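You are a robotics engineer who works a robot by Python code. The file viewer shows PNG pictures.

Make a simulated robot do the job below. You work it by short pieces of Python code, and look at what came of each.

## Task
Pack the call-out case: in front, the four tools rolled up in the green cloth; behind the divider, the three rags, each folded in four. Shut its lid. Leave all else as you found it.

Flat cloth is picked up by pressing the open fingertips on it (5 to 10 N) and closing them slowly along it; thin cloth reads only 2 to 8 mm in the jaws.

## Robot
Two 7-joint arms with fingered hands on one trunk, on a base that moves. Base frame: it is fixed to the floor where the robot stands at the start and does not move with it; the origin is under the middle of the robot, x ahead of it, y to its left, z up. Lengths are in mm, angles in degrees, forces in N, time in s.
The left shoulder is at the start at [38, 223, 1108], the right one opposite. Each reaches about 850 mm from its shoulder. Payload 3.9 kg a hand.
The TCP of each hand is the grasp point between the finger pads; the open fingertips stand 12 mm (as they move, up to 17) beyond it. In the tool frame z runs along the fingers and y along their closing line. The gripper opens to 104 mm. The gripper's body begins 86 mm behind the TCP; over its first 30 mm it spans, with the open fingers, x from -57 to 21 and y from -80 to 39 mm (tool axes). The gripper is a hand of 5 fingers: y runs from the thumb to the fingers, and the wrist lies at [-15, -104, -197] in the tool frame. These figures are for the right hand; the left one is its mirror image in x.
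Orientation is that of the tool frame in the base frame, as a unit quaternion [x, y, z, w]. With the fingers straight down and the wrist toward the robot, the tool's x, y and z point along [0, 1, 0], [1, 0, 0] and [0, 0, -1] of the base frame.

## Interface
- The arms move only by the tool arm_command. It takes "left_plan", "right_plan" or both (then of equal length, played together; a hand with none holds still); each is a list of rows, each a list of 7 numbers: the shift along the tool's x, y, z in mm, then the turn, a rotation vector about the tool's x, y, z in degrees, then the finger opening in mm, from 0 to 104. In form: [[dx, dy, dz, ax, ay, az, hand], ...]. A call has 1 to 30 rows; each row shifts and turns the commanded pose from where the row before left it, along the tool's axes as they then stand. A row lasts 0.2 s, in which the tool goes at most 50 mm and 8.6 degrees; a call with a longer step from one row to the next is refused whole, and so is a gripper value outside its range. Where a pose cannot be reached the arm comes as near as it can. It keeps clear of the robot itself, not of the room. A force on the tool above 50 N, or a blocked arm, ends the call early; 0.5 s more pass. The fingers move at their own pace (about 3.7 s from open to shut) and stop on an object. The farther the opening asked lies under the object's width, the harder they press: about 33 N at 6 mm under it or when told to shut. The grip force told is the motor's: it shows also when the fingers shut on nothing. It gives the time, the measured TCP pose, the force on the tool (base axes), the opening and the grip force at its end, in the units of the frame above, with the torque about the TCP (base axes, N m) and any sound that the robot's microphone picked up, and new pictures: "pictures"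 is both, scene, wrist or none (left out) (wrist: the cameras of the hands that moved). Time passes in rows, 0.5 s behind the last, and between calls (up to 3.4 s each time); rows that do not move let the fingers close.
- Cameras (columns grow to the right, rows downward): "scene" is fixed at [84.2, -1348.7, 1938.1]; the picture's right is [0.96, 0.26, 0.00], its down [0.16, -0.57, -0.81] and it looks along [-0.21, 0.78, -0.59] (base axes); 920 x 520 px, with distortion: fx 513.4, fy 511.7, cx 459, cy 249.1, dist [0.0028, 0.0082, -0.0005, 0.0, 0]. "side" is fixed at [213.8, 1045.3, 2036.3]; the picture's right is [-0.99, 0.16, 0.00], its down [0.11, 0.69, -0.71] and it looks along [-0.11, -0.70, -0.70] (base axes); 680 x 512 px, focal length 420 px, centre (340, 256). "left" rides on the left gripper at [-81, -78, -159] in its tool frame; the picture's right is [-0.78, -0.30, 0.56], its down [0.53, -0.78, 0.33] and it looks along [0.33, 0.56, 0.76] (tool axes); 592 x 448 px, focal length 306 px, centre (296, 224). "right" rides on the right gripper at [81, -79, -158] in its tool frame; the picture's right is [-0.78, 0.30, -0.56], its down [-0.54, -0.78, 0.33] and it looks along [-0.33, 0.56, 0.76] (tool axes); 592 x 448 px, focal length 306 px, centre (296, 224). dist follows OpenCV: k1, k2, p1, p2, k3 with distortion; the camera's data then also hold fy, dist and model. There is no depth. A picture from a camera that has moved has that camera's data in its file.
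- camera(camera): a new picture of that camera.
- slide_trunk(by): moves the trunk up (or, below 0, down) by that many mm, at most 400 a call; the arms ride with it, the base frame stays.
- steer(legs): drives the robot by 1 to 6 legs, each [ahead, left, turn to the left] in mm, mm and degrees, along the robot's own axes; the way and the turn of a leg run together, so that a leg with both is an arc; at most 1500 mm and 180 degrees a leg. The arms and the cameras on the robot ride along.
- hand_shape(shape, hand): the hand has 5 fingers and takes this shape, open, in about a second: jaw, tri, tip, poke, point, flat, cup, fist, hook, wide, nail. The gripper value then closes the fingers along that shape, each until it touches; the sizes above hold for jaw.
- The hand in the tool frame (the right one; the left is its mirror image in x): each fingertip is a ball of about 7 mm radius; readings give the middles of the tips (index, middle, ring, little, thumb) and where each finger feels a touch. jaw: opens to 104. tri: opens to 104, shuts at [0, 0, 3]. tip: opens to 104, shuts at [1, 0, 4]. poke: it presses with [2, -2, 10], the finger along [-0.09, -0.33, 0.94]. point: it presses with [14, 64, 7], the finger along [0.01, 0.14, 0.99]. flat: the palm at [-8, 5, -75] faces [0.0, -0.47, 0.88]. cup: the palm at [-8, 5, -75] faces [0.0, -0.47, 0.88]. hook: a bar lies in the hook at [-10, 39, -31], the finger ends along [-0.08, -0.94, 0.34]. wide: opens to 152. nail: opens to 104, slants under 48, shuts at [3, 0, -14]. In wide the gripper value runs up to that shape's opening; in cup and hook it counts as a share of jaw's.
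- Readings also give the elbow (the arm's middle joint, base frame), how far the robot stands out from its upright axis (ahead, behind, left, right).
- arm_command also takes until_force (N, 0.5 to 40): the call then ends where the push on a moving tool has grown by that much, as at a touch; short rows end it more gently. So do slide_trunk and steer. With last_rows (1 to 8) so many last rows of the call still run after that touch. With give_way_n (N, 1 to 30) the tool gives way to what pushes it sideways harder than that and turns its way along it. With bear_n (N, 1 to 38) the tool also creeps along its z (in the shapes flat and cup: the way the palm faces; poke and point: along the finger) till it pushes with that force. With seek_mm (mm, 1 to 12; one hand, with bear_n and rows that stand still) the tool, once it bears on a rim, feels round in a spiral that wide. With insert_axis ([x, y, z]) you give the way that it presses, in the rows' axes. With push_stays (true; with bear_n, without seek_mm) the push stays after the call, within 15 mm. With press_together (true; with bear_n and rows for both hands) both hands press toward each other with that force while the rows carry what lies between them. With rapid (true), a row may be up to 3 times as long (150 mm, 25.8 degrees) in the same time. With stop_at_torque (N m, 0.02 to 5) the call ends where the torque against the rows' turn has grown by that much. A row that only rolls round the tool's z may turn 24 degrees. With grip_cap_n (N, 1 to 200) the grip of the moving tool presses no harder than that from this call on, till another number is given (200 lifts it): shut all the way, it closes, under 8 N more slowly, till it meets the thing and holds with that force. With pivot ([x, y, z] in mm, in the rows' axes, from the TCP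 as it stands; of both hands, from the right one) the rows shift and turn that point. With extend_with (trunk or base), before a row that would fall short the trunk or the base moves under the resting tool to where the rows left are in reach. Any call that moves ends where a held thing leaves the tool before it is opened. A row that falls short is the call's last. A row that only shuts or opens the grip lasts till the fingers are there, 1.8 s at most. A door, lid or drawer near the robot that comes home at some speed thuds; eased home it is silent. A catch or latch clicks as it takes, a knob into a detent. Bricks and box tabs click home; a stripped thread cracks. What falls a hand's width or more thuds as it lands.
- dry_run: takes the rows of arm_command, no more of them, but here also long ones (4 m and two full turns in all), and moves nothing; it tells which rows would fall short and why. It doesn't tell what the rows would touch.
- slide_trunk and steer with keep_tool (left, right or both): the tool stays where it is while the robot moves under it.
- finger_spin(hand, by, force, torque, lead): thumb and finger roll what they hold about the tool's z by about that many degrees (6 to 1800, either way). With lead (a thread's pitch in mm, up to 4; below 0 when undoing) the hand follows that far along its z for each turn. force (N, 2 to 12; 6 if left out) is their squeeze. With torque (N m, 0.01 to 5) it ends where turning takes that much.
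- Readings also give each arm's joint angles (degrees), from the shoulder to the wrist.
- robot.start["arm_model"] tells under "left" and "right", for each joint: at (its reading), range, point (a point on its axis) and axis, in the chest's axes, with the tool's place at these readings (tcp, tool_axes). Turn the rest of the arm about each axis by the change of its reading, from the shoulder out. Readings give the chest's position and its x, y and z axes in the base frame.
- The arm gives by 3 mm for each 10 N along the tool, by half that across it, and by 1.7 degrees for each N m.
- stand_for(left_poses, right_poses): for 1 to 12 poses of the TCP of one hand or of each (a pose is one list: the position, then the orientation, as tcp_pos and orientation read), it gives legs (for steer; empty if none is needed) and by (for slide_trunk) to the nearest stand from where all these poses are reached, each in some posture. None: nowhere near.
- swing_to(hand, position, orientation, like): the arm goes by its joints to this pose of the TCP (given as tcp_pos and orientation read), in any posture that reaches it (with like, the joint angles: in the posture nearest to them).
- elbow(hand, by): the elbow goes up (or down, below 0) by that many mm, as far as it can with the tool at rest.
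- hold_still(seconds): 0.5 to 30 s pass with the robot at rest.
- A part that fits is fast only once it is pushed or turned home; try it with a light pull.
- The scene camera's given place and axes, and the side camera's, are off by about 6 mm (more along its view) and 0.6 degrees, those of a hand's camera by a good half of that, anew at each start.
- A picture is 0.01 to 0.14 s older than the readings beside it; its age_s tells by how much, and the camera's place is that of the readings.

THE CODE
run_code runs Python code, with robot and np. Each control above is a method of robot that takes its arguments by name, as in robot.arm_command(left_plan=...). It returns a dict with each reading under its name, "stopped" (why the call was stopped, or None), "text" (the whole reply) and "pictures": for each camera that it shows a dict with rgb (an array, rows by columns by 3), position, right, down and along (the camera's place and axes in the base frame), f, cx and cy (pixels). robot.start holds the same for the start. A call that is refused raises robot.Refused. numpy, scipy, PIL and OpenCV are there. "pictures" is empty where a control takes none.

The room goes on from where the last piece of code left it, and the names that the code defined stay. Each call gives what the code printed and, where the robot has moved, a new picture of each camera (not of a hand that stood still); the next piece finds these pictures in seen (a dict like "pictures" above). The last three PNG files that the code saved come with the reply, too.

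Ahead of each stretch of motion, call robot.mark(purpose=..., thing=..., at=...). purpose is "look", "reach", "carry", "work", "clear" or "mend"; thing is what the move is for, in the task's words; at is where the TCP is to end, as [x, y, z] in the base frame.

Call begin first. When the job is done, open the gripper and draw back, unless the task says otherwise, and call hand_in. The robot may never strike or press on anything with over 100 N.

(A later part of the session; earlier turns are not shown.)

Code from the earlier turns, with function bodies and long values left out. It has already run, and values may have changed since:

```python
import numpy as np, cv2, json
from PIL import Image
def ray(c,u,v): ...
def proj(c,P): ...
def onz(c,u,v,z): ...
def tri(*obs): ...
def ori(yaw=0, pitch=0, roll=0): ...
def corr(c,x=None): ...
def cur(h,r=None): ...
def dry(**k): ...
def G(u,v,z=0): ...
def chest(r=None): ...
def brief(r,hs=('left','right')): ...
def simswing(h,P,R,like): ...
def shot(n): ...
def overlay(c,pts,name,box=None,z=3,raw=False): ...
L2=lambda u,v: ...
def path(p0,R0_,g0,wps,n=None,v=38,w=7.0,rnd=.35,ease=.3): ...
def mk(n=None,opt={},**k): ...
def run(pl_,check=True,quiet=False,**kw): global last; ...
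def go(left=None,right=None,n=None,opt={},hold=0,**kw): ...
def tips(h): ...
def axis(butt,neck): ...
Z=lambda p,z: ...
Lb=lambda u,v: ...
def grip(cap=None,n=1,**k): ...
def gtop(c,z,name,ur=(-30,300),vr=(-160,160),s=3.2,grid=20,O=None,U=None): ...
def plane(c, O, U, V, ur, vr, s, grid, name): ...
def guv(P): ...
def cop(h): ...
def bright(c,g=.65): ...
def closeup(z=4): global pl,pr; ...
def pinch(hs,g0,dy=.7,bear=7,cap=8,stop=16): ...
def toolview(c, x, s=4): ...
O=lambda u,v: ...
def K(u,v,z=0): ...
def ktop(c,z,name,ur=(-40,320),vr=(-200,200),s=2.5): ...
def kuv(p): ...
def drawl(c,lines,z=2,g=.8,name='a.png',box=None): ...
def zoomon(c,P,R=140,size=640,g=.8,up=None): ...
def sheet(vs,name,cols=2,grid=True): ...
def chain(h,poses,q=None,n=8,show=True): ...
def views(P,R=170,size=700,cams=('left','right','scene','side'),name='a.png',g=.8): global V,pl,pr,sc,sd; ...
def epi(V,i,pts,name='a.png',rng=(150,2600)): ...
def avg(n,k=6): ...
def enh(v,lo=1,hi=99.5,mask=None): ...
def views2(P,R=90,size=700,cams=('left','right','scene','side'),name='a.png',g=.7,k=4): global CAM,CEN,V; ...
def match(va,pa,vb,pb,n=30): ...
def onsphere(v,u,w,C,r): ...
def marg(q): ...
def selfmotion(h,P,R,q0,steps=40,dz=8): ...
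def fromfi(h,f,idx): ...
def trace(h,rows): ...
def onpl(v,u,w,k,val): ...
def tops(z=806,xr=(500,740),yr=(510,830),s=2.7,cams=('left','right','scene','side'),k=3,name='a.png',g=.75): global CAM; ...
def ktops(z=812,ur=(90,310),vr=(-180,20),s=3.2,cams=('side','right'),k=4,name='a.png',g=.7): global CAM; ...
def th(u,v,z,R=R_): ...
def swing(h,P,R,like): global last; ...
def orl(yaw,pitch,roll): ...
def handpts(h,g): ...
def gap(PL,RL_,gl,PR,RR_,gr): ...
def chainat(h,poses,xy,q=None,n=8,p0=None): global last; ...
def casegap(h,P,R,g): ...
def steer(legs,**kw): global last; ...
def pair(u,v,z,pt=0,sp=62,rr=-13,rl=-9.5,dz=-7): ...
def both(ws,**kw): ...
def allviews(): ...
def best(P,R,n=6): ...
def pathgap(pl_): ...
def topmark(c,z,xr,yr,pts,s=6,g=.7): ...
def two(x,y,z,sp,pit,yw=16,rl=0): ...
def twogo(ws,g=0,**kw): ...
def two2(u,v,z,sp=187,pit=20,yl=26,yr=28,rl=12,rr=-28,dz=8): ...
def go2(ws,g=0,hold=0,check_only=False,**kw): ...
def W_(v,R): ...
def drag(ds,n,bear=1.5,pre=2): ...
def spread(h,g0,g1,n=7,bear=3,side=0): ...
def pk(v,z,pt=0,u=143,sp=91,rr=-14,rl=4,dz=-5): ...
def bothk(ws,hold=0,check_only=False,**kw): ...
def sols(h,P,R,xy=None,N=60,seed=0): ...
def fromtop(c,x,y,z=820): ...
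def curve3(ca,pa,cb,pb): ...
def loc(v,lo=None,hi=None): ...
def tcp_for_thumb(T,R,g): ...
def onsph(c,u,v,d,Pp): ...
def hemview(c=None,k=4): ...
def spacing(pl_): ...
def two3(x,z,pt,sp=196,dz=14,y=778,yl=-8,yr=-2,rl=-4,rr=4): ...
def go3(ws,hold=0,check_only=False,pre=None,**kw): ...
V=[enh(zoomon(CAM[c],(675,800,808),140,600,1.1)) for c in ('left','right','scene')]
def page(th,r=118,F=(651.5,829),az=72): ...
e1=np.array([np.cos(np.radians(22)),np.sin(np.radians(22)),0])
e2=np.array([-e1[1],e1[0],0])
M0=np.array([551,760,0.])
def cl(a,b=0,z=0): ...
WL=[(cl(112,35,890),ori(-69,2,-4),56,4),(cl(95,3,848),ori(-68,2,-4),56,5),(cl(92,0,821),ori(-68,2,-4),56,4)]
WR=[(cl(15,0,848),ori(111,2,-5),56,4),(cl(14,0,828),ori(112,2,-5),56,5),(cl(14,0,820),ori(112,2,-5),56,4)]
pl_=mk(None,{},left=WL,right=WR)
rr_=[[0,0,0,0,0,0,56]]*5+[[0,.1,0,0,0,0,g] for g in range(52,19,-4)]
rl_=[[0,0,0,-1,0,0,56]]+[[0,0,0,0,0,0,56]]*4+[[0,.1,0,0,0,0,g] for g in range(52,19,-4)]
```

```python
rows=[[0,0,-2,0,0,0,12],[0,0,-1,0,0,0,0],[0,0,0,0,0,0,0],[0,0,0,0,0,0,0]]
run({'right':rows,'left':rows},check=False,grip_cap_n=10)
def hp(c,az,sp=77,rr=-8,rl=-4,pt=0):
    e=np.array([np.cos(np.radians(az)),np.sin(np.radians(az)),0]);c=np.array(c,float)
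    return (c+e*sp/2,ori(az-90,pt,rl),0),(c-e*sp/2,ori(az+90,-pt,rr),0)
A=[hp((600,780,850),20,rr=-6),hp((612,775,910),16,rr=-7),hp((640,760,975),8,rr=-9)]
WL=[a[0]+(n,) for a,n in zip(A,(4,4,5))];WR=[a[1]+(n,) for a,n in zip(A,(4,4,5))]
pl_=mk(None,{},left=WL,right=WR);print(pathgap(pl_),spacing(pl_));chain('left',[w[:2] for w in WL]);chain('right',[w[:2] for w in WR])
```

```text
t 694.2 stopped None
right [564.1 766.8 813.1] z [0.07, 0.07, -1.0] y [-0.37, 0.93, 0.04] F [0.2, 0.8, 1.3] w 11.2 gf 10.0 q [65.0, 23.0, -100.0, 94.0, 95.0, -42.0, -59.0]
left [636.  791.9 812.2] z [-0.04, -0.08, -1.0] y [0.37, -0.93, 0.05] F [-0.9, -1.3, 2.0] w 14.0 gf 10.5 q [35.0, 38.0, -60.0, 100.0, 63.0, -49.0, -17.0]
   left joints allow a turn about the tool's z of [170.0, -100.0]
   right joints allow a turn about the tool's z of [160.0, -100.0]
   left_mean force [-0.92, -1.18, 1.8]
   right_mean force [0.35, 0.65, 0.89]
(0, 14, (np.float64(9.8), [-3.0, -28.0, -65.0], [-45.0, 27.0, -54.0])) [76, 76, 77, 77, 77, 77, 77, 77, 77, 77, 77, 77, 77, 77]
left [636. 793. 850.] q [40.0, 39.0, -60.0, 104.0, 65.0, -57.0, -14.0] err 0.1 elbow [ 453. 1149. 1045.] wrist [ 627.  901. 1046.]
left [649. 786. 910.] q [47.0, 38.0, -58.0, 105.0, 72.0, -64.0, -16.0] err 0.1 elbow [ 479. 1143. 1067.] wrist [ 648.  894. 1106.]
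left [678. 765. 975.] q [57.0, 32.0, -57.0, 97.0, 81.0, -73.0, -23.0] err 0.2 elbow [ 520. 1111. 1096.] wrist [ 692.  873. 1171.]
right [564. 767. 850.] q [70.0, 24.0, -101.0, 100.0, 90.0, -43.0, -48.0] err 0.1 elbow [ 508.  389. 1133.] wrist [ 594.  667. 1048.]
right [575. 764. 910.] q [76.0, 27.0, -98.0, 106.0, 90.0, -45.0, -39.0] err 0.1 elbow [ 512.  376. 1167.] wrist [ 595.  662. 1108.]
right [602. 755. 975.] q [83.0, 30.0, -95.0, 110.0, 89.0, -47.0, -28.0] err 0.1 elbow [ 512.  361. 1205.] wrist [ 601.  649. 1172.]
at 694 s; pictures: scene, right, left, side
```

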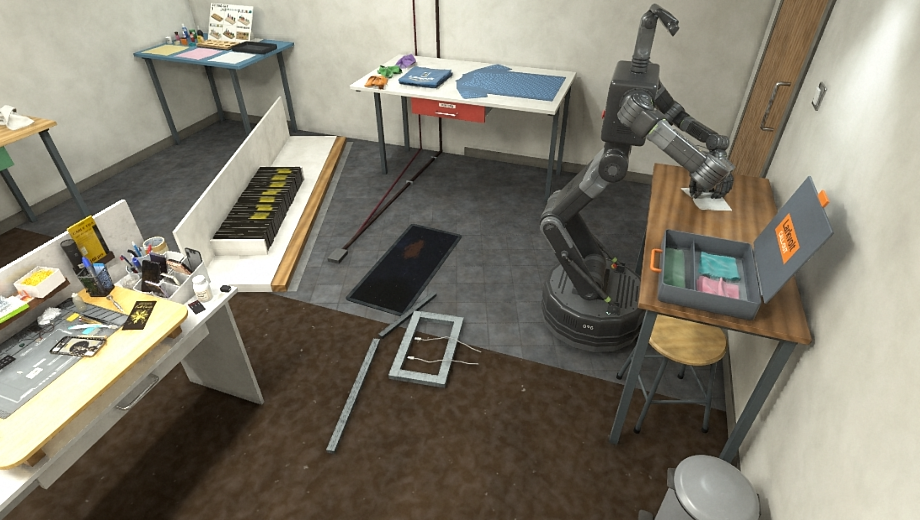

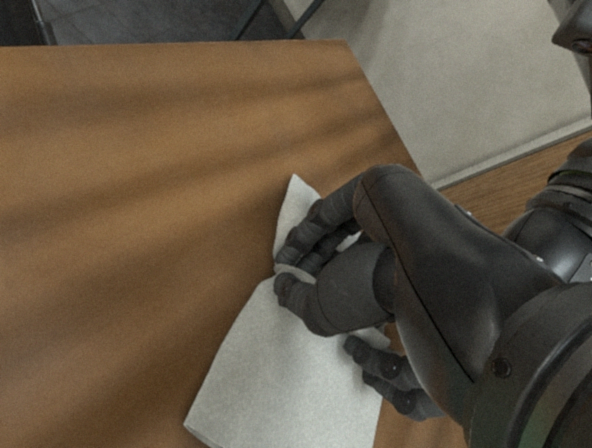

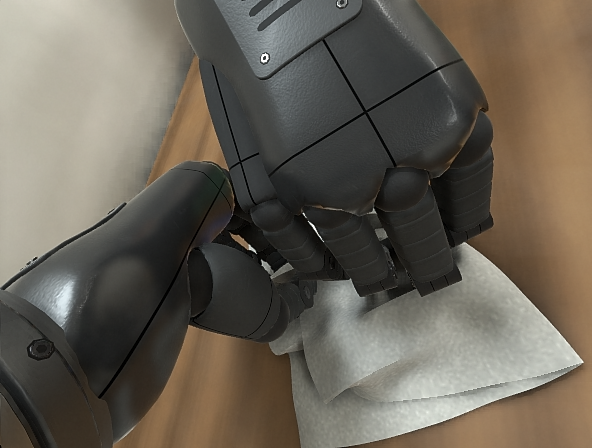

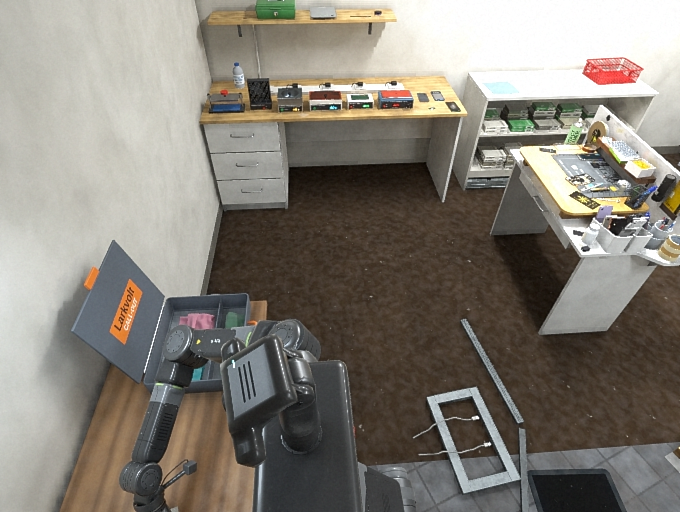

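```python
robot.mark(purpose='carry',thing='white rag, folded in four',at=[602,755,975])
go(left=WL,right=WR,hold=6)
views2((640,765,915),R=120,size=800,cams=('left','right','scene','side'),name='b.png',k=6)
```

```text
t 699.2 stopped None
left [679.  766.5 973.7] z [-0.07, -0.01, -1.0] y [0.14, -0.99, 0.0] F [-1.6, -1.1, -0.1] w 7.6 gf 10.4 q [57.0, 32.0, -56.0, 98.0, 81.0, -74.0, -23.0]
right [602.  754.  974.7] z [0.16, 0.03, -0.99] y [-0.14, 0.99, 0.01] F [1.3, 0.7, -0.4] w 10.0 gf 10.0 q [83.0, 30.0, -94.0, 110.0, 89.0, -47.0, -28.0]
   left joints allow a turn about the tool's z of [150.0, -100.0]
   right joints allow a turn about the tool's z of [110.0, -100.0]
   left_mean force [-1.27, -0.8, -0.05]
   right_mean force [1.06, 0.56, -0.38]
at 700 s; pictures: scene, right, left, side, b.png
```

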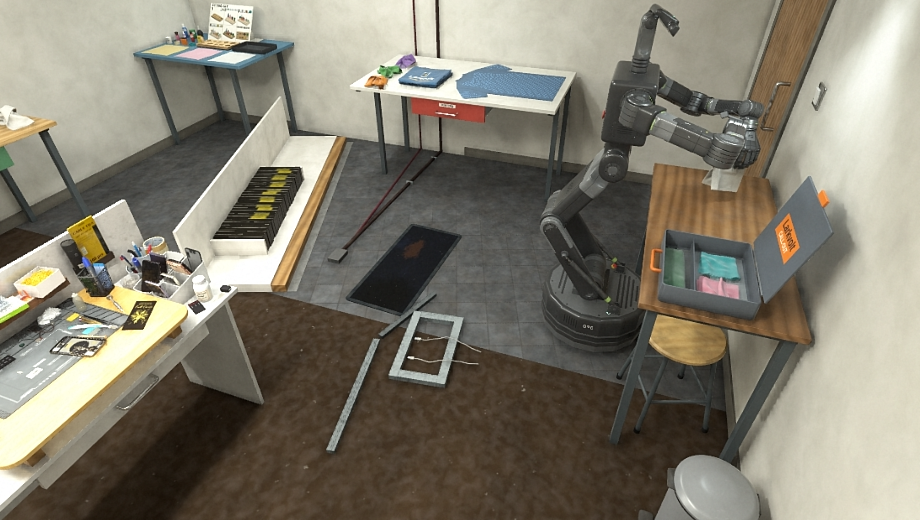

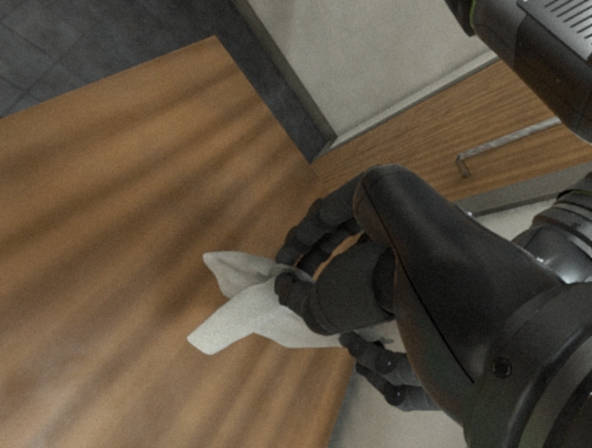

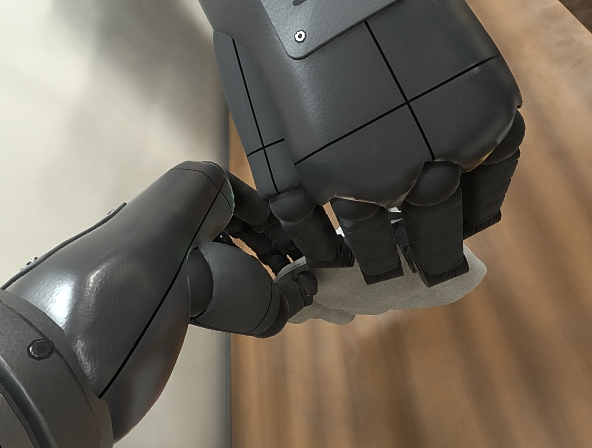

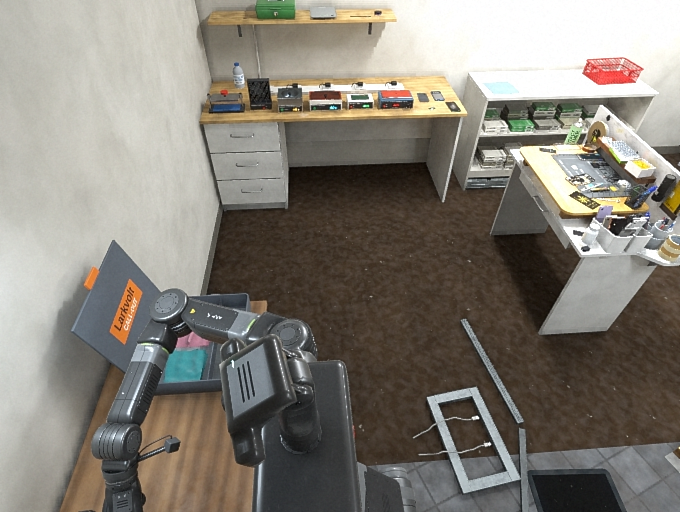

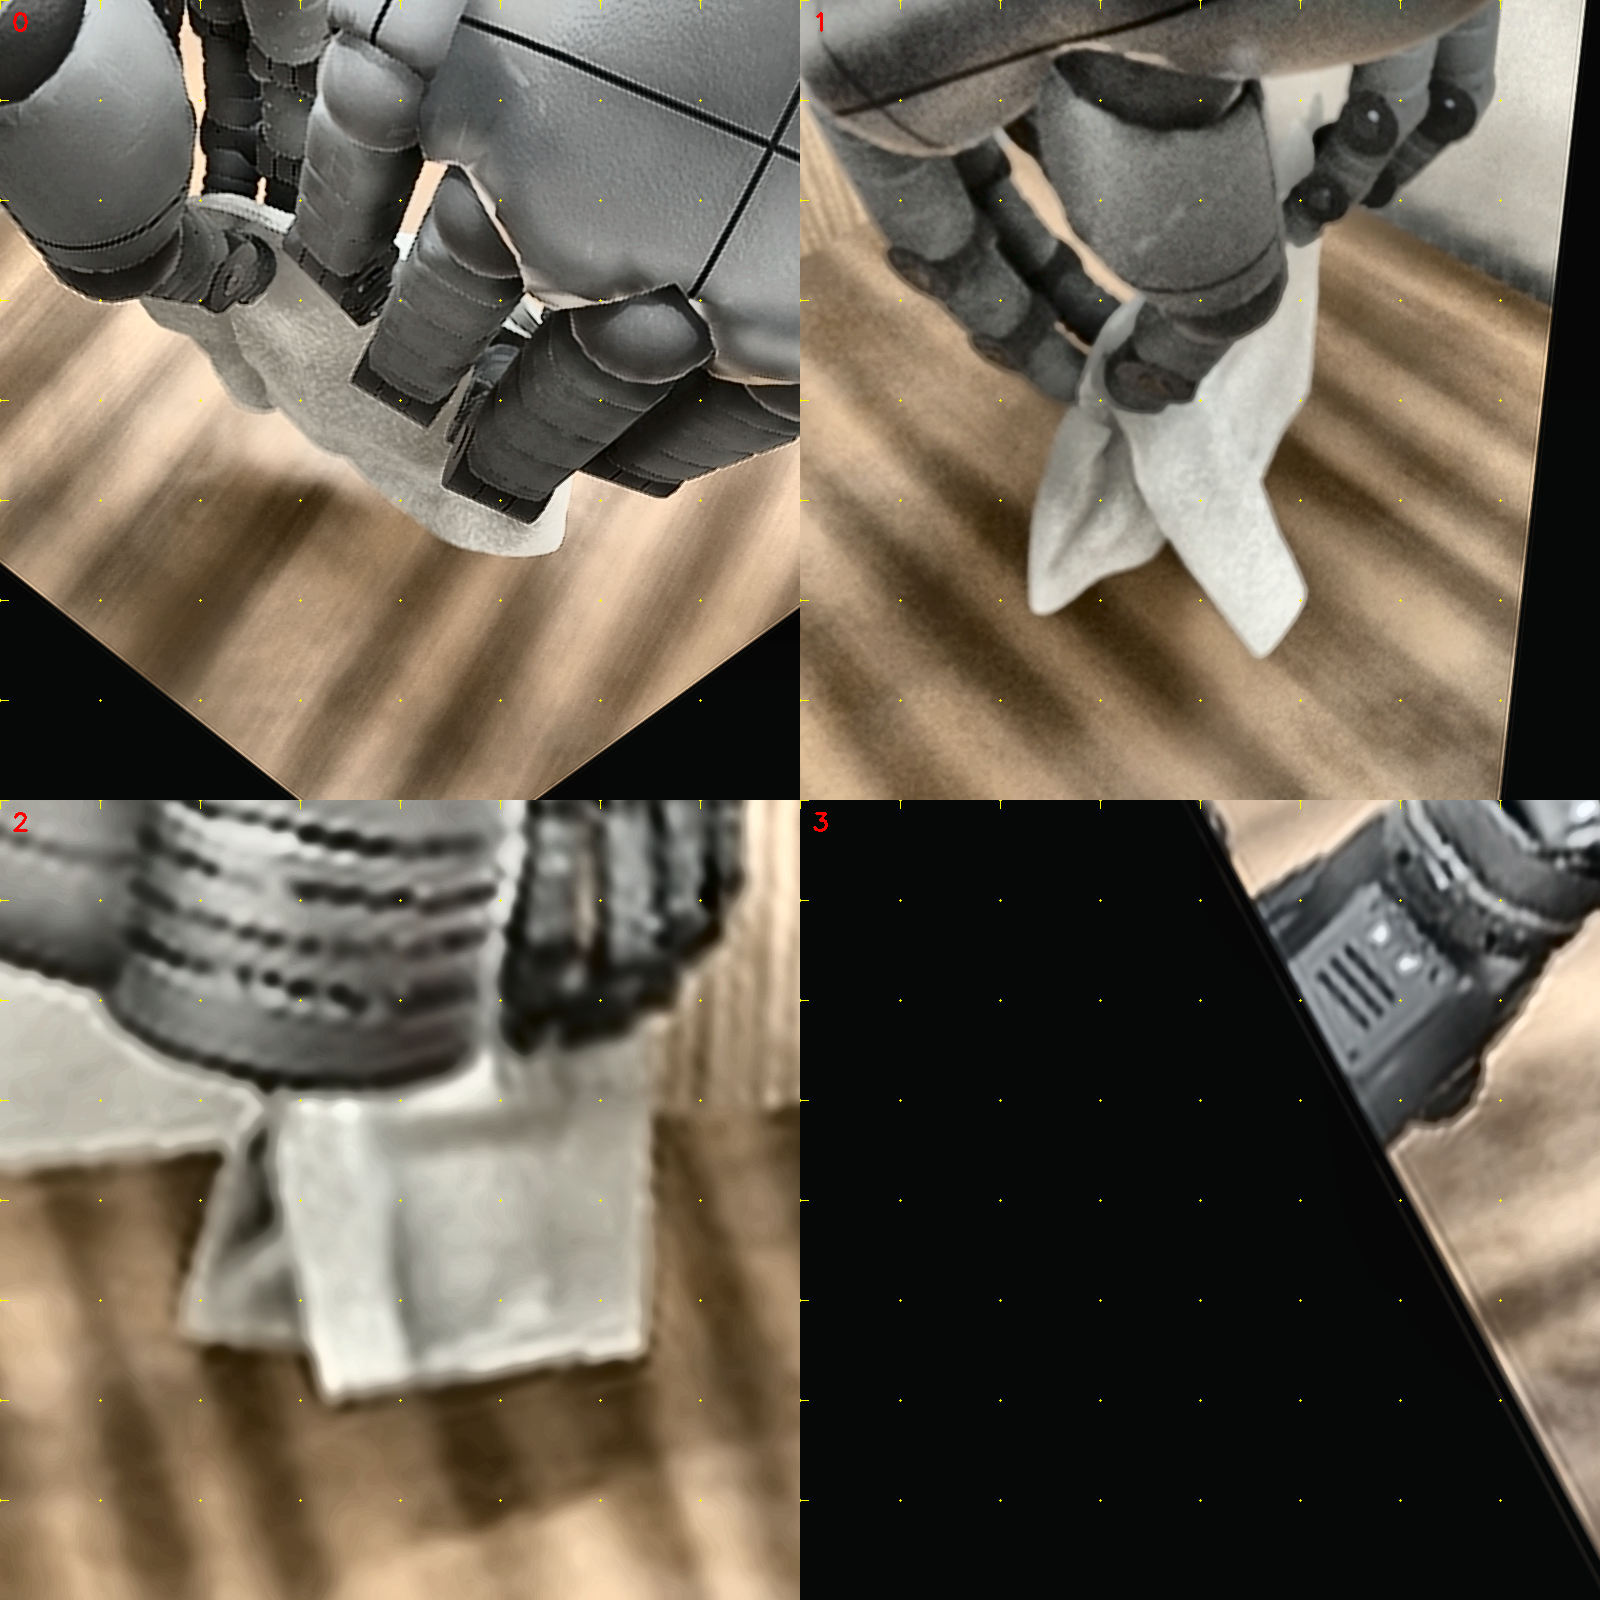

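```python
print('left half near corner',tri((V[1],240,610),(V[2],185,535)))
print('right half near corner',tri((V[1],460,655),(V[2],330,600)))
print('right half 2',tri((V[1],505,597),(V[2],405,585)))
o,d=ray(V[2],645,555)
for y in (750,765,780):print('far corner',(o+d*(y-o[1])/d[1]).round())
print([onz(V[0],*p,z).round() for p in [(560,548),(265,410)] for z in (870,885)])
print(tips('right').round(),tips('left').round())
ktops(z=815,ur=(90,310),vr=(-180,190),s=2.6,cams=('side','scene'),name='a.png')
```

```text
left half near corner (array([573.9, 773.5, 873.8]), [1.3, 1.3])
right half near corner (array([602.7, 712.3, 877.1]), [2.2, 2.2])
right half 2 (array([625.4, 712.1, 879. ]), [2.4, 2.4])
far corner [713. 750. 861.]
far corner [717. 765. 854.]
far corner [722. 780. 846.]
[array([575., 772., 870.]), array([576., 775., 885.]), array([689., 777., 870.]), array([684., 780., 885.])]
[[594. 764. 970.]
 [612. 767. 973.]
 [629. 767. 979.]
 [640. 769. 994.]
 [603. 749. 974.]] [[675. 754. 970.]
 [692. 756. 968.]
 [707. 765. 972.]
 [722. 765. 982.]
 [678. 771. 973.]]
at 700 s; pictures: a.png
```

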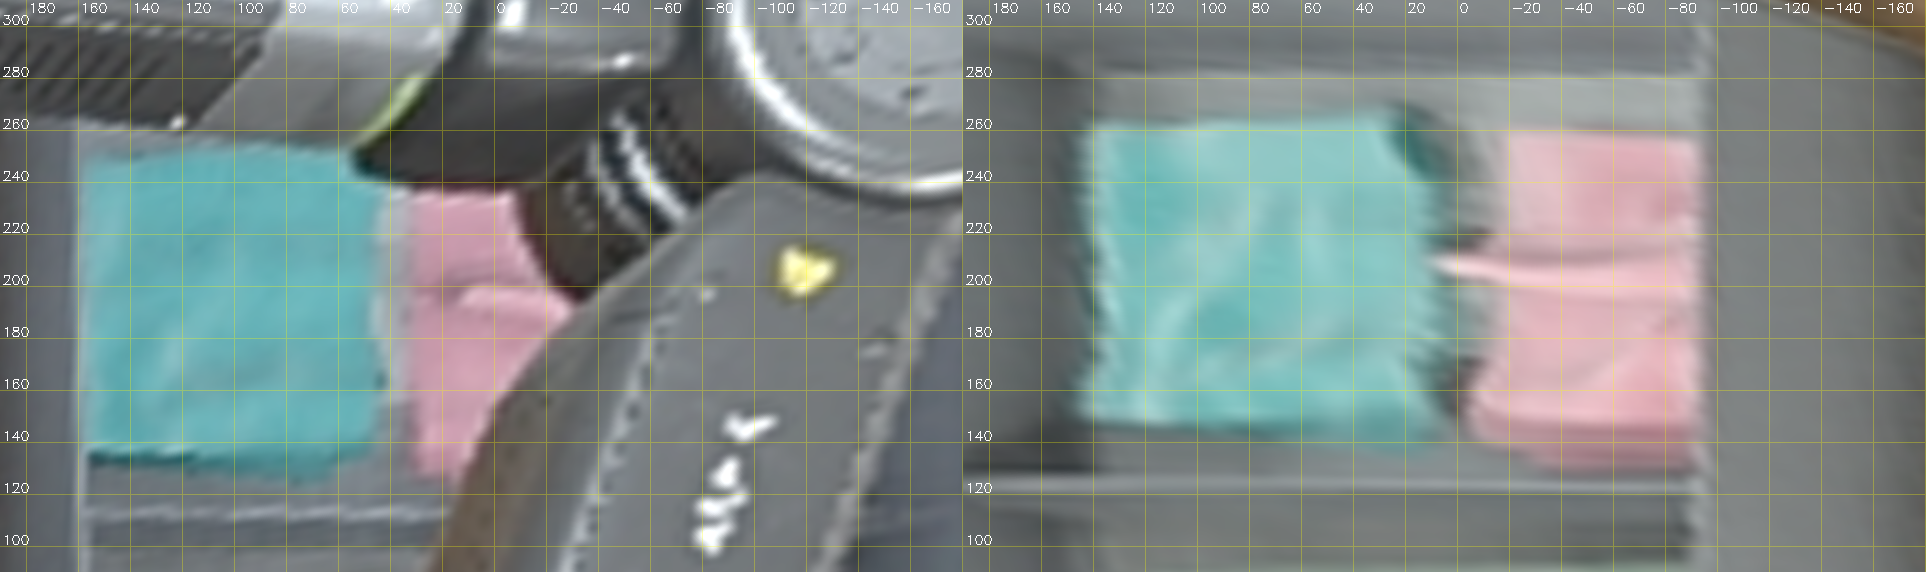

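```python
A=[hp((670,735,1005),2,sp=76,rr=-10),hp((697,710,1020),-4.5,sp=76,rr=-10)]
WL=[a[0]+(4,) for a in A];WR=[a[1]+(4,) for a in A]
pl_=mk(None,{},left=WL,right=WR);print(pathgap(pl_),spacing(pl_));chain('left',[w[:2] for w in WL]);chain('right',[w[:2] for w in WR])
def pw(v,z,pt=0,u=152,sp=76,rr=-10,rl=-4,dz=0):
    return (K(u+sp,v,z+dz),ori(-94.5,pt,rl),0),(K(u,v,z),ori(85.5,-pt,rr),0)
for v,z,pt in [(-95,150,0),(-92,124,0),(-35,113,5),(22,84,12),(50,42,15)]:
    a,b=pw(v,z,pt);print(v,z,pt,gap(*a,*b)[0],{k:int(x) for k,x in casegap('left',*a).items()},{k:int(x) for k,x in casegap('right',*b).items()},a[1][:,2].round(2),b[1][:,2].round(2))
```

```text
(5, 9, (np.float64(14.4), [-3.0, -28.0, -65.0], [-45.0, 27.0, -54.0])) [78, 77, 77, 76, 76, 76, 76, 76, 76]
left [ 708.  736. 1005.] q [63.0, 24.0, -56.0, 86.0, 85.0, -78.0, -31.0] err 0.2 elbow [ 550. 1068. 1116.] wrist [ 733.  842. 1201.]
left [ 735.  707. 1020.] q [69.0, 15.0, -57.0, 72.0, 88.0, -82.0, -41.0] err 0.2 elbow [ 570. 1021. 1136.] wrist [ 771.  809. 1216.]
right [ 632.  734. 1005.] q [86.0, 33.0, -93.0, 109.0, 90.0, -49.0, -25.0] err 0.0 elbow [ 506.  347. 1222.] wrist [ 616.  629. 1202.]
right [ 659.  713. 1020.] q [88.0, 34.0, -92.0, 107.0, 91.0, -50.0, -22.0] err 0.0 elbow [ 501.  338. 1231.] wrist [ 631.  610. 1217.]
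-95 150 0 14.5 {'back': 70, 'div': 137, 'left': 251, 'right': 78, 'lid': 37, 'floor': 133} {'back': 125, 'div': 93, 'left': 253, 'right': 78, 'lid': 117, 'floor': 133} [-0.1  0.  -1. ] [ 0.2 -0.  -1. ]
-92 124 0 14.5 {'back': 47, 'div': 122, 'left': 238, 'right': 62, 'lid': 30, 'floor': 107} {'back': 109, 'div': 69, 'left': 241, 'right': 61, 'lid': 110, 'floor': 107} [-0.1  0.  -1. ] [ 0.2 -0.  -1. ]
-35 113 5 14.5 {'back': 39, 'div': 116, 'left': 178, 'right': 107, 'lid': 27, 'floor': 96} {'back': 103, 'div': 59, 'left': 180, 'right': 106, 'lid': 107, 'floor': 95} [-0.1 -0.1 -1. ] [ 0.2 -0.1 -1. ]
22 84 12 14.5 {'back': 16, 'div': 105, 'left': 106, 'right': 152, 'lid': 20, 'floor': 66} {'back': 91, 'div': 36, 'left': 113, 'right': 151, 'lid': 99, 'floor': 66} [-0.1 -0.2 -1. ] [ 0.2 -0.2 -1. ]
50 42 15 14.5 {'back': 4, 'div': 100, 'left': 50, 'right': 176, 'lid': 12, 'floor': 24} {'back': 88, 'div': 19, 'left': 73, 'right': 174, 'lid': 95, 'floor': 23} [-0.1 -0.2 -1. ] [ 0.1 -0.3 -0.9]
at 700 s; pictures: none, as the robot has not moved
```

```python
def pw(v,z,pt=0,u=148,sp=76,rr=-14,rl=0,dz=0):
    return (K(u+sp,v,z+dz),ori(-94.5,pt,rl),0),(K(u,v,z),ori(85.5,-pt,rr),0)
for v,z,pt in [(-92,124,0),(22,84,12),(50,42,15)]:
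    a,b=pw(v,z,pt);print(v,z,pt,gap(*a,*b)[0],{k:int(x) for k,x in casegap('left',*a).items()},{k:int(x) for k,x in casegap('right',*b).items()})
A=[hp((670,735,1005),2,sp=76,rr=-11,rl=-2),hp((697,710,1020),-4.5,sp=76,rr=-13,rl=-1)]
WL=[a[0]+(4,) for a in A];WR=[a[1]+(4,) for a in A]
robot.mark(purpose='carry',thing='white rag, to the case',at=K(129,51,220).round().tolist())
go(left=WL,right=WR)
steer([[-109,-199,0],[-30,-153,0],[37,-134,0]])
print(kuv(cur('right')[0]),kuv(cur('left')[0]))
views2(K(180,50,130),R=200,size=800,cams=('left','right','scene','side'),name='b.png',k=4)
```

```text
-92 124 0 13.9 {'back': 51, 'div': 118, 'left': 239, 'right': 63, 'lid': 36, 'floor': 108} {'back': 115, 'div': 67, 'left': 241, 'right': 61, 'lid': 116, 'floor': 107}
22 84 12 13.9 {'back': 22, 'div': 102, 'left': 107, 'right': 153, 'lid': 25, 'floor': 66} {'back': 97, 'div': 33, 'left': 113, 'right': 150, 'lid': 105, 'floor': 65}
50 42 15 13.9 {'back': 10, 'div': 95, 'left': 51, 'right': 177, 'lid': 18, 'floor': 24} {'back': 93, 'div': 13, 'left': 73, 'right': 174, 'lid': 103, 'floor': 23}
t 702.5 stopped None
left [ 734.8  705.9 1020.3] z [-0.01, 0.01, -1.0] y [-0.08, -1.0, -0.01] F [-1.6, -0.5, -0.2] w 7.6 gf 9.6 q [68.0, 16.0, -57.0, 76.0, 86.0, -80.0, -40.0]
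right [ 658.1  712.5 1020. ] z [0.23, -0.01, -0.97] y [0.07, 1.0, 0.0] F [0.5, -0.1, -0.3] w 10.0 gf 9.8 q [87.0, 36.0, -92.0, 110.0, 86.0, -49.0, -20.0]
   left joints allow a turn about the tool's z of [70.0, -90.0]
   right joints allow a turn about the tool's z of [160.0, -90.0]
t 707.0 stopped None
left [ 595.8  220.  1020.2] z [-0.02, 0.0, -1.0] y [-0.08, -1.0, -0.0] F [-0.9, -0.4, 0.0] w 7.6 gf 10.3 q [68.0, 16.0, -57.0, 76.0, 86.0, -80.0, -40.0]
right [ 519.4  227.2 1020.2] z [0.23, -0.02, -0.97] y [0.09, 1.0, -0.0] F [0.8, 0.5, 0.0] w 10.0 gf 9.7 q [88.0, 35.0, -92.0, 110.0, 85.0, -49.0, -19.0]
   left joints allow a turn about the tool's z of [70.0, -90.0]
   right joints allow a turn about the tool's z of [160.0, -90.0]
[93.1, 268.0, -4.5] [71.1, 268.9, 1244.3]
[126.5  42.3 220.2] [203.2  41.1 220.2]
at 708 s; pictures: scene, right, left, side, b.png
```

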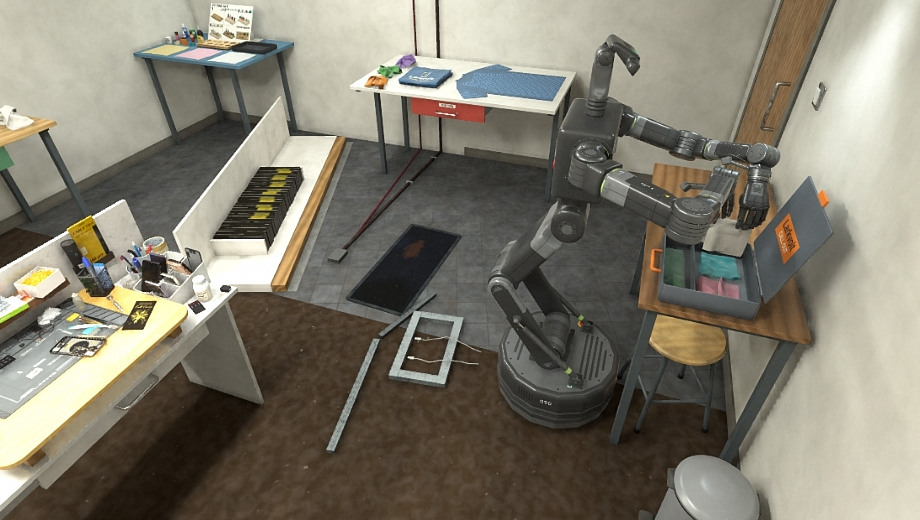

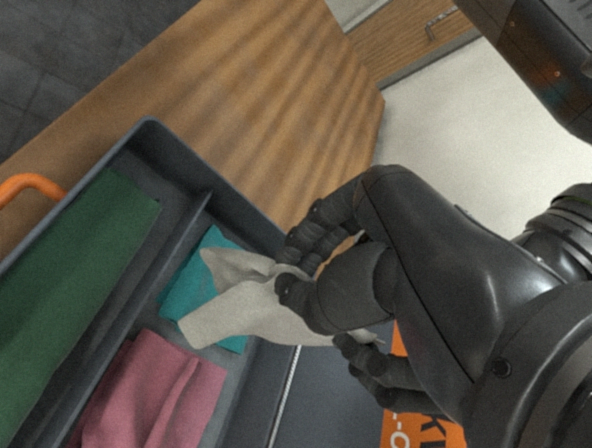

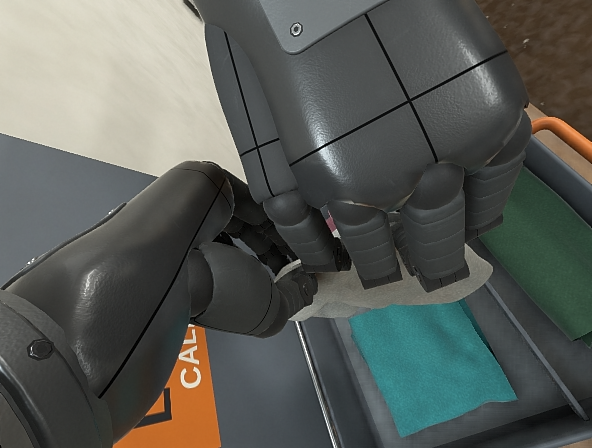

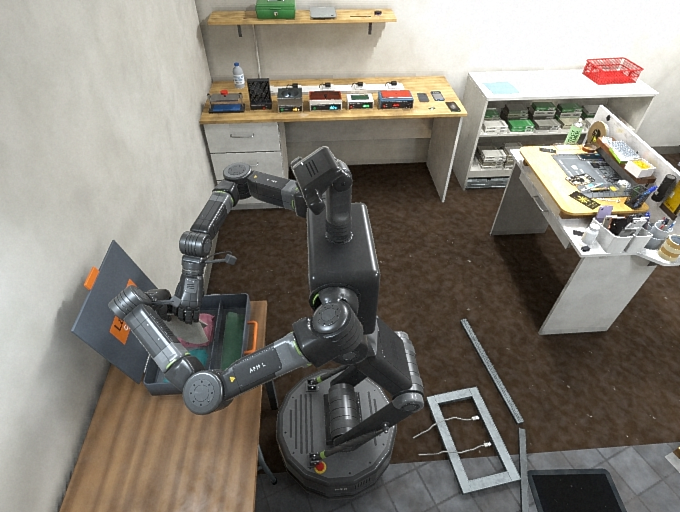

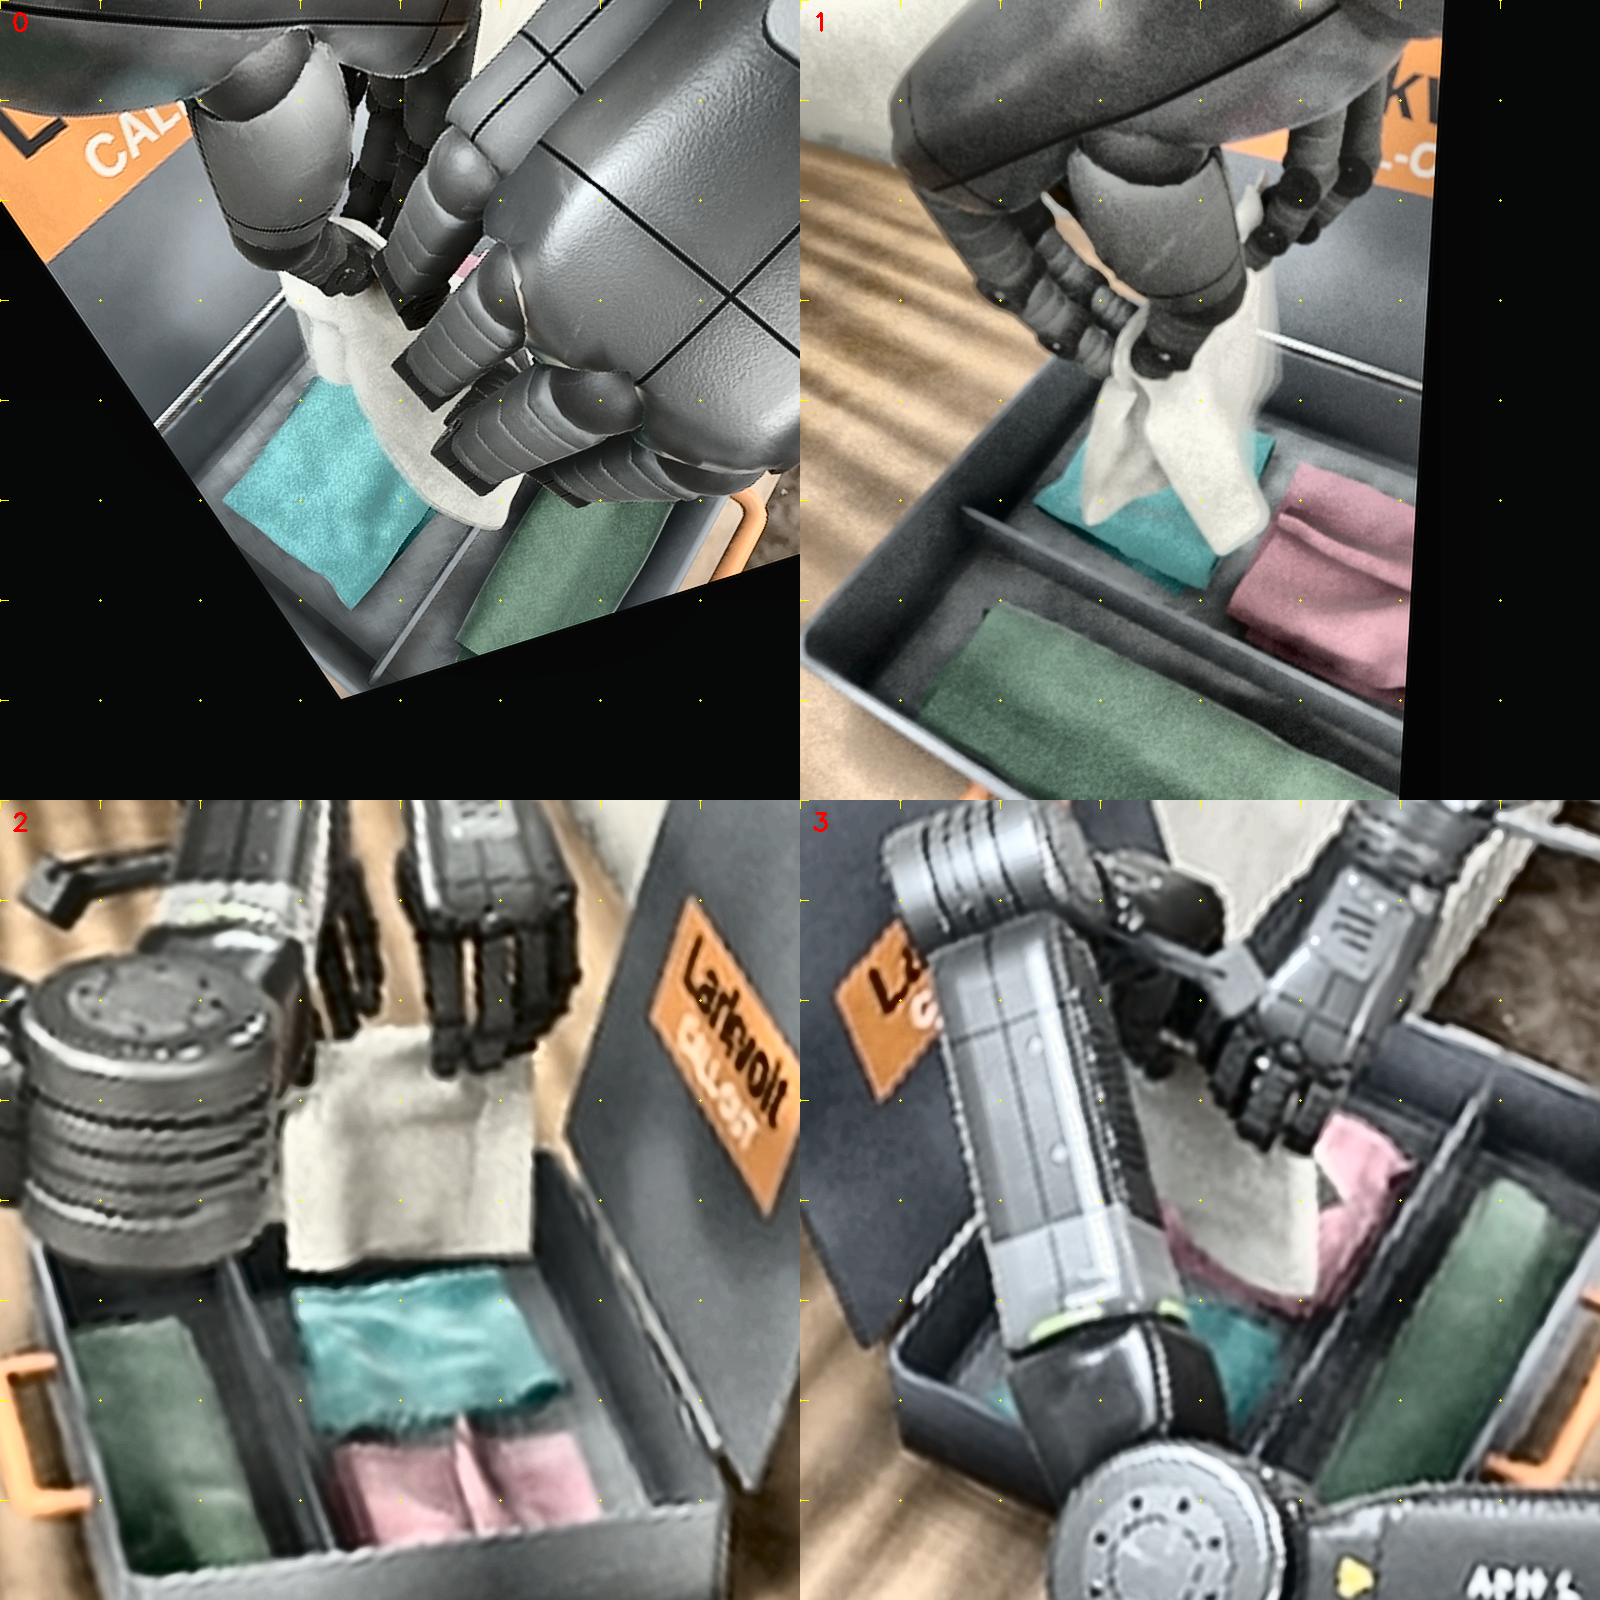

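```python
def caseover(c,name=None,sc=1.5):
    im=cv2.resize(np.ascontiguousarray(bright(c,.7)['rgb']),None,fx=sc,fy=sc,interpolation=cv2.INTER_CUBIC);cc=corr(c)
    segs=[((8,-155,77),(8,174,77)),((8,174,77),(288,174,77)),((288,174,77),(288,-155,77)),((288,-155,77),(8,-155,77)),((112,-155,50),(112,174,50))]
    for a,b in segs:
        P=np.array([K(*(np.array(a)+(np.array(b)-np.array(a))*t)) for t in np.linspace(0,1,25)])
        ok=(P-cc['position'])@cc['along']>20
        for u,v in proj(cc,P)[ok]:
            if abs(u)<3000 and abs(v)<3000:cv2.circle(im,(int(u*sc),int(v*sc)),1,(255,255,0),-1)
    return im
Image.fromarray(np.hstack([caseover(avg(c,3)) for c in ('left','right')])).save('a.png')
PATH=[(-20,195,0,4),(-80,160,0,4),(-92,124,0,4),(-65,118,2,3),(-35,113,5,3),(-5,103,8,3),(22,84,12,3),(42,62,14,3),(50,42,15,3)]
chain('left',[pw(*w[:3])[0][:2] for w in PATH]);chain('right',[pw(*w[:3])[1][:2] for w in PATH])
```

```text
left [612. 157. 995.] q [69.0, 6.0, -59.0, 63.0, 83.0, -76.0, -43.0] err 0.2 elbow [ 436.  482. 1135.] wrist [ 635.  260. 1192.]
left [607.  98. 960.] q [68.0, -4.0, -62.0, 51.0, 80.0, -70.0, -46.0] err 0.2 elbow [ 429.  426. 1131.] wrist [ 630.  201. 1157.]
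left [606.  86. 924.] q [66.0, -7.0, -63.0, 45.0, 80.0, -67.0, -50.0] err 0.1 elbow [ 421.  408. 1121.] wrist [ 629.  189. 1121.]
left [608. 113. 918.] q [64.0, -1.0, -61.0, 51.0, 81.0, -67.0, -51.0] err 0.0 elbow [ 421.  440. 1106.] wrist [ 632.  222. 1111.]
left [611. 143. 913.] q [61.0, 4.0, -59.0, 56.0, 83.0, -67.0, -53.0] err 0.0 elbow [ 417.  472. 1092.] wrist [ 635.  262. 1100.]
left [613. 172. 903.] q [58.0, 9.0, -57.0, 59.0, 86.0, -66.0, -58.0] err 0.0 elbow [ 409.  500. 1078.] wrist [ 638.  302. 1084.]
left [615. 199. 884.] q [54.0, 12.0, -54.0, 59.0, 90.0, -65.0, -65.0] err 0.1 elbow [ 398.  521. 1062.] wrist [ 641.  341. 1055.]
left [617. 219. 862.] q [51.0, 14.0, -52.0, 57.0, 92.0, -65.0, -71.0] err 0.0 elbow [ 389.  530. 1052.] wrist [ 643.  367. 1028.]
left [617. 227. 842.] q [50.0, 13.0, -51.0, 54.0, 94.0, -65.0, -76.0] err 0.0 elbow [ 384.  528. 1045.] wrist [ 644.  378. 1005.]
right [536. 163. 995.] q [84.0, 44.0, -92.0, 107.0, 91.0, -47.0, -33.0] err 0.2 elbow [ 325. -188. 1215.] wrist [ 495.   62. 1190.]
right [531. 104. 960.] q [79.0, 52.0, -92.0, 107.0, 95.0, -45.0, -46.0] err 0.1 elbow [ 288. -219. 1202.] wrist [ 490.    2. 1155.]
right [530.  92. 924.] q [75.0, 52.0, -93.0, 104.0, 95.0, -41.0, -50.0] err 0.0 elbow [ 282. -220. 1187.] wrist [ 489.  -10. 1119.]
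right [532. 119. 918.] q [76.0, 48.0, -95.0, 104.0, 89.0, -42.0, -43.0] err 0.1 elbow [ 303. -203. 1185.] wrist [ 492.   24. 1117.]
right [535. 148. 913.] q [78.0, 42.0, -97.0, 103.0, 82.0, -44.0, -34.0] err 0.1 elbow [ 328. -179. 1185.] wrist [ 495.   64. 1116.]
right [537. 178. 903.] q [78.0, 35.0, -98.0, 101.0, 77.0, -46.0, -27.0] err 0.0 elbow [ 351. -150. 1181.] wrist [ 498.  105. 1111.]
right [539. 205. 884.] q [77.0, 28.0, -100.0, 97.0, 72.0, -48.0, -22.0] err 0.0 elbow [ 372. -116. 1174.] wrist [ 501.  147. 1096.]
right [541. 225. 862.] q [76.0, 23.0, -101.0, 93.0, 70.0, -49.0, -20.0] err 0.0 elbow [ 382.  -90. 1163.] wrist [ 504.  174. 1076.]
right [541. 233. 842.] q [74.0, 20.0, -102.0, 90.0, 68.0, -48.0, -19.0] err 0.0 elbow [ 385.  -76. 1152.] wrist [ 504.  186. 1057.]
at 709 s; pictures: a.png
```

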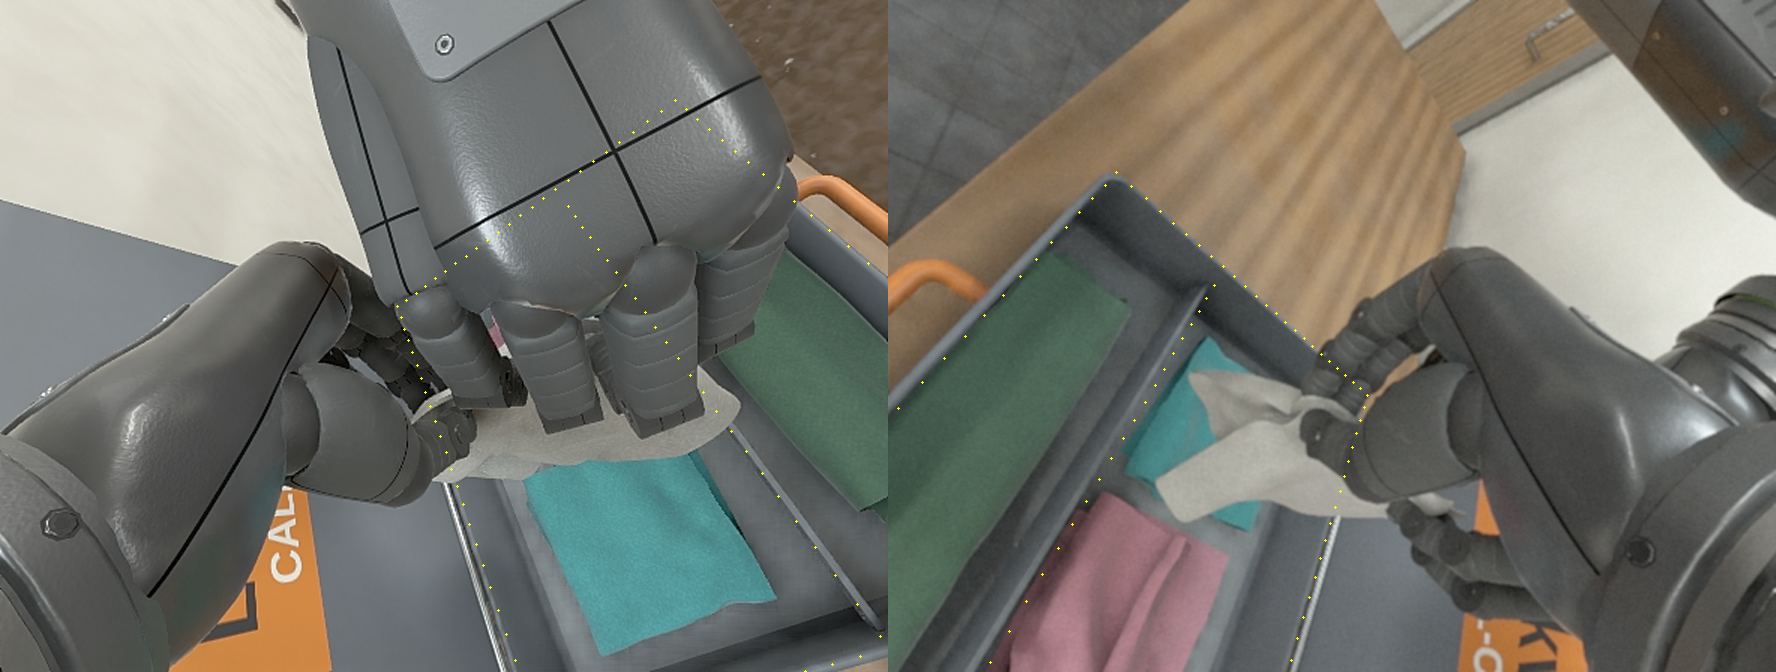

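```python
def gow(ws,hold=0,**kw):
    L_=[pw(*w[:3],**(w[4] if len(w)>4 else {}))[0]+(w[3],) for w in ws];R2_=[pw(*w[:3],**(w[4] if len(w)>4 else {}))[1]+(w[3],) for w in ws]
    pl_=mk(None,{},left=L_,right=R2_);print('gap',pathgap(pl_)[2][0])
    return go(left=L_,right=R2_,hold=hold,**kw)
robot.mark(purpose='carry',thing='white rag, into the rear compartment',at=K(148,50,42).round().tolist())
gow([(-15,198,0,4),(-75,165,0,4),(-90,130,0,4)],hold=3)
views2(K(180,-80,60),R=150,size=800,cams=('left','right','scene','side'),name='b.png',k=4)
```

```text
gap 13.9
t 712.8 stopped None
left [605.8  88.4 930.1] z [0.0, -0.0, -1.0] y [-0.08, -1.0, 0.0] F [-0.6, -0.9, -0.1] w 7.6 gf 10.2 q [71.0, -4.0, -73.0, 48.0, 90.0, -62.0, -48.0]
right [530.5  93.5 930.1] z [0.24, -0.02, -0.97] y [0.08, 1.0, -0.0] F [0.0, 0.1, -0.2] w 10.0 gf 9.5 q [76.0, 52.0, -93.0, 105.0, 95.0, -42.0, -50.0]
   left joints allow a turn about the tool's z of [20.0, -90.0]
   right joints allow a turn about the tool's z of [130.0, -100.0]
   left_mean force [-0.72, -0.74, -0.07]
   right_mean force [0.06, 0.17, -0.25]
at 713 s; pictures: scene, right, left, side, b.png
```

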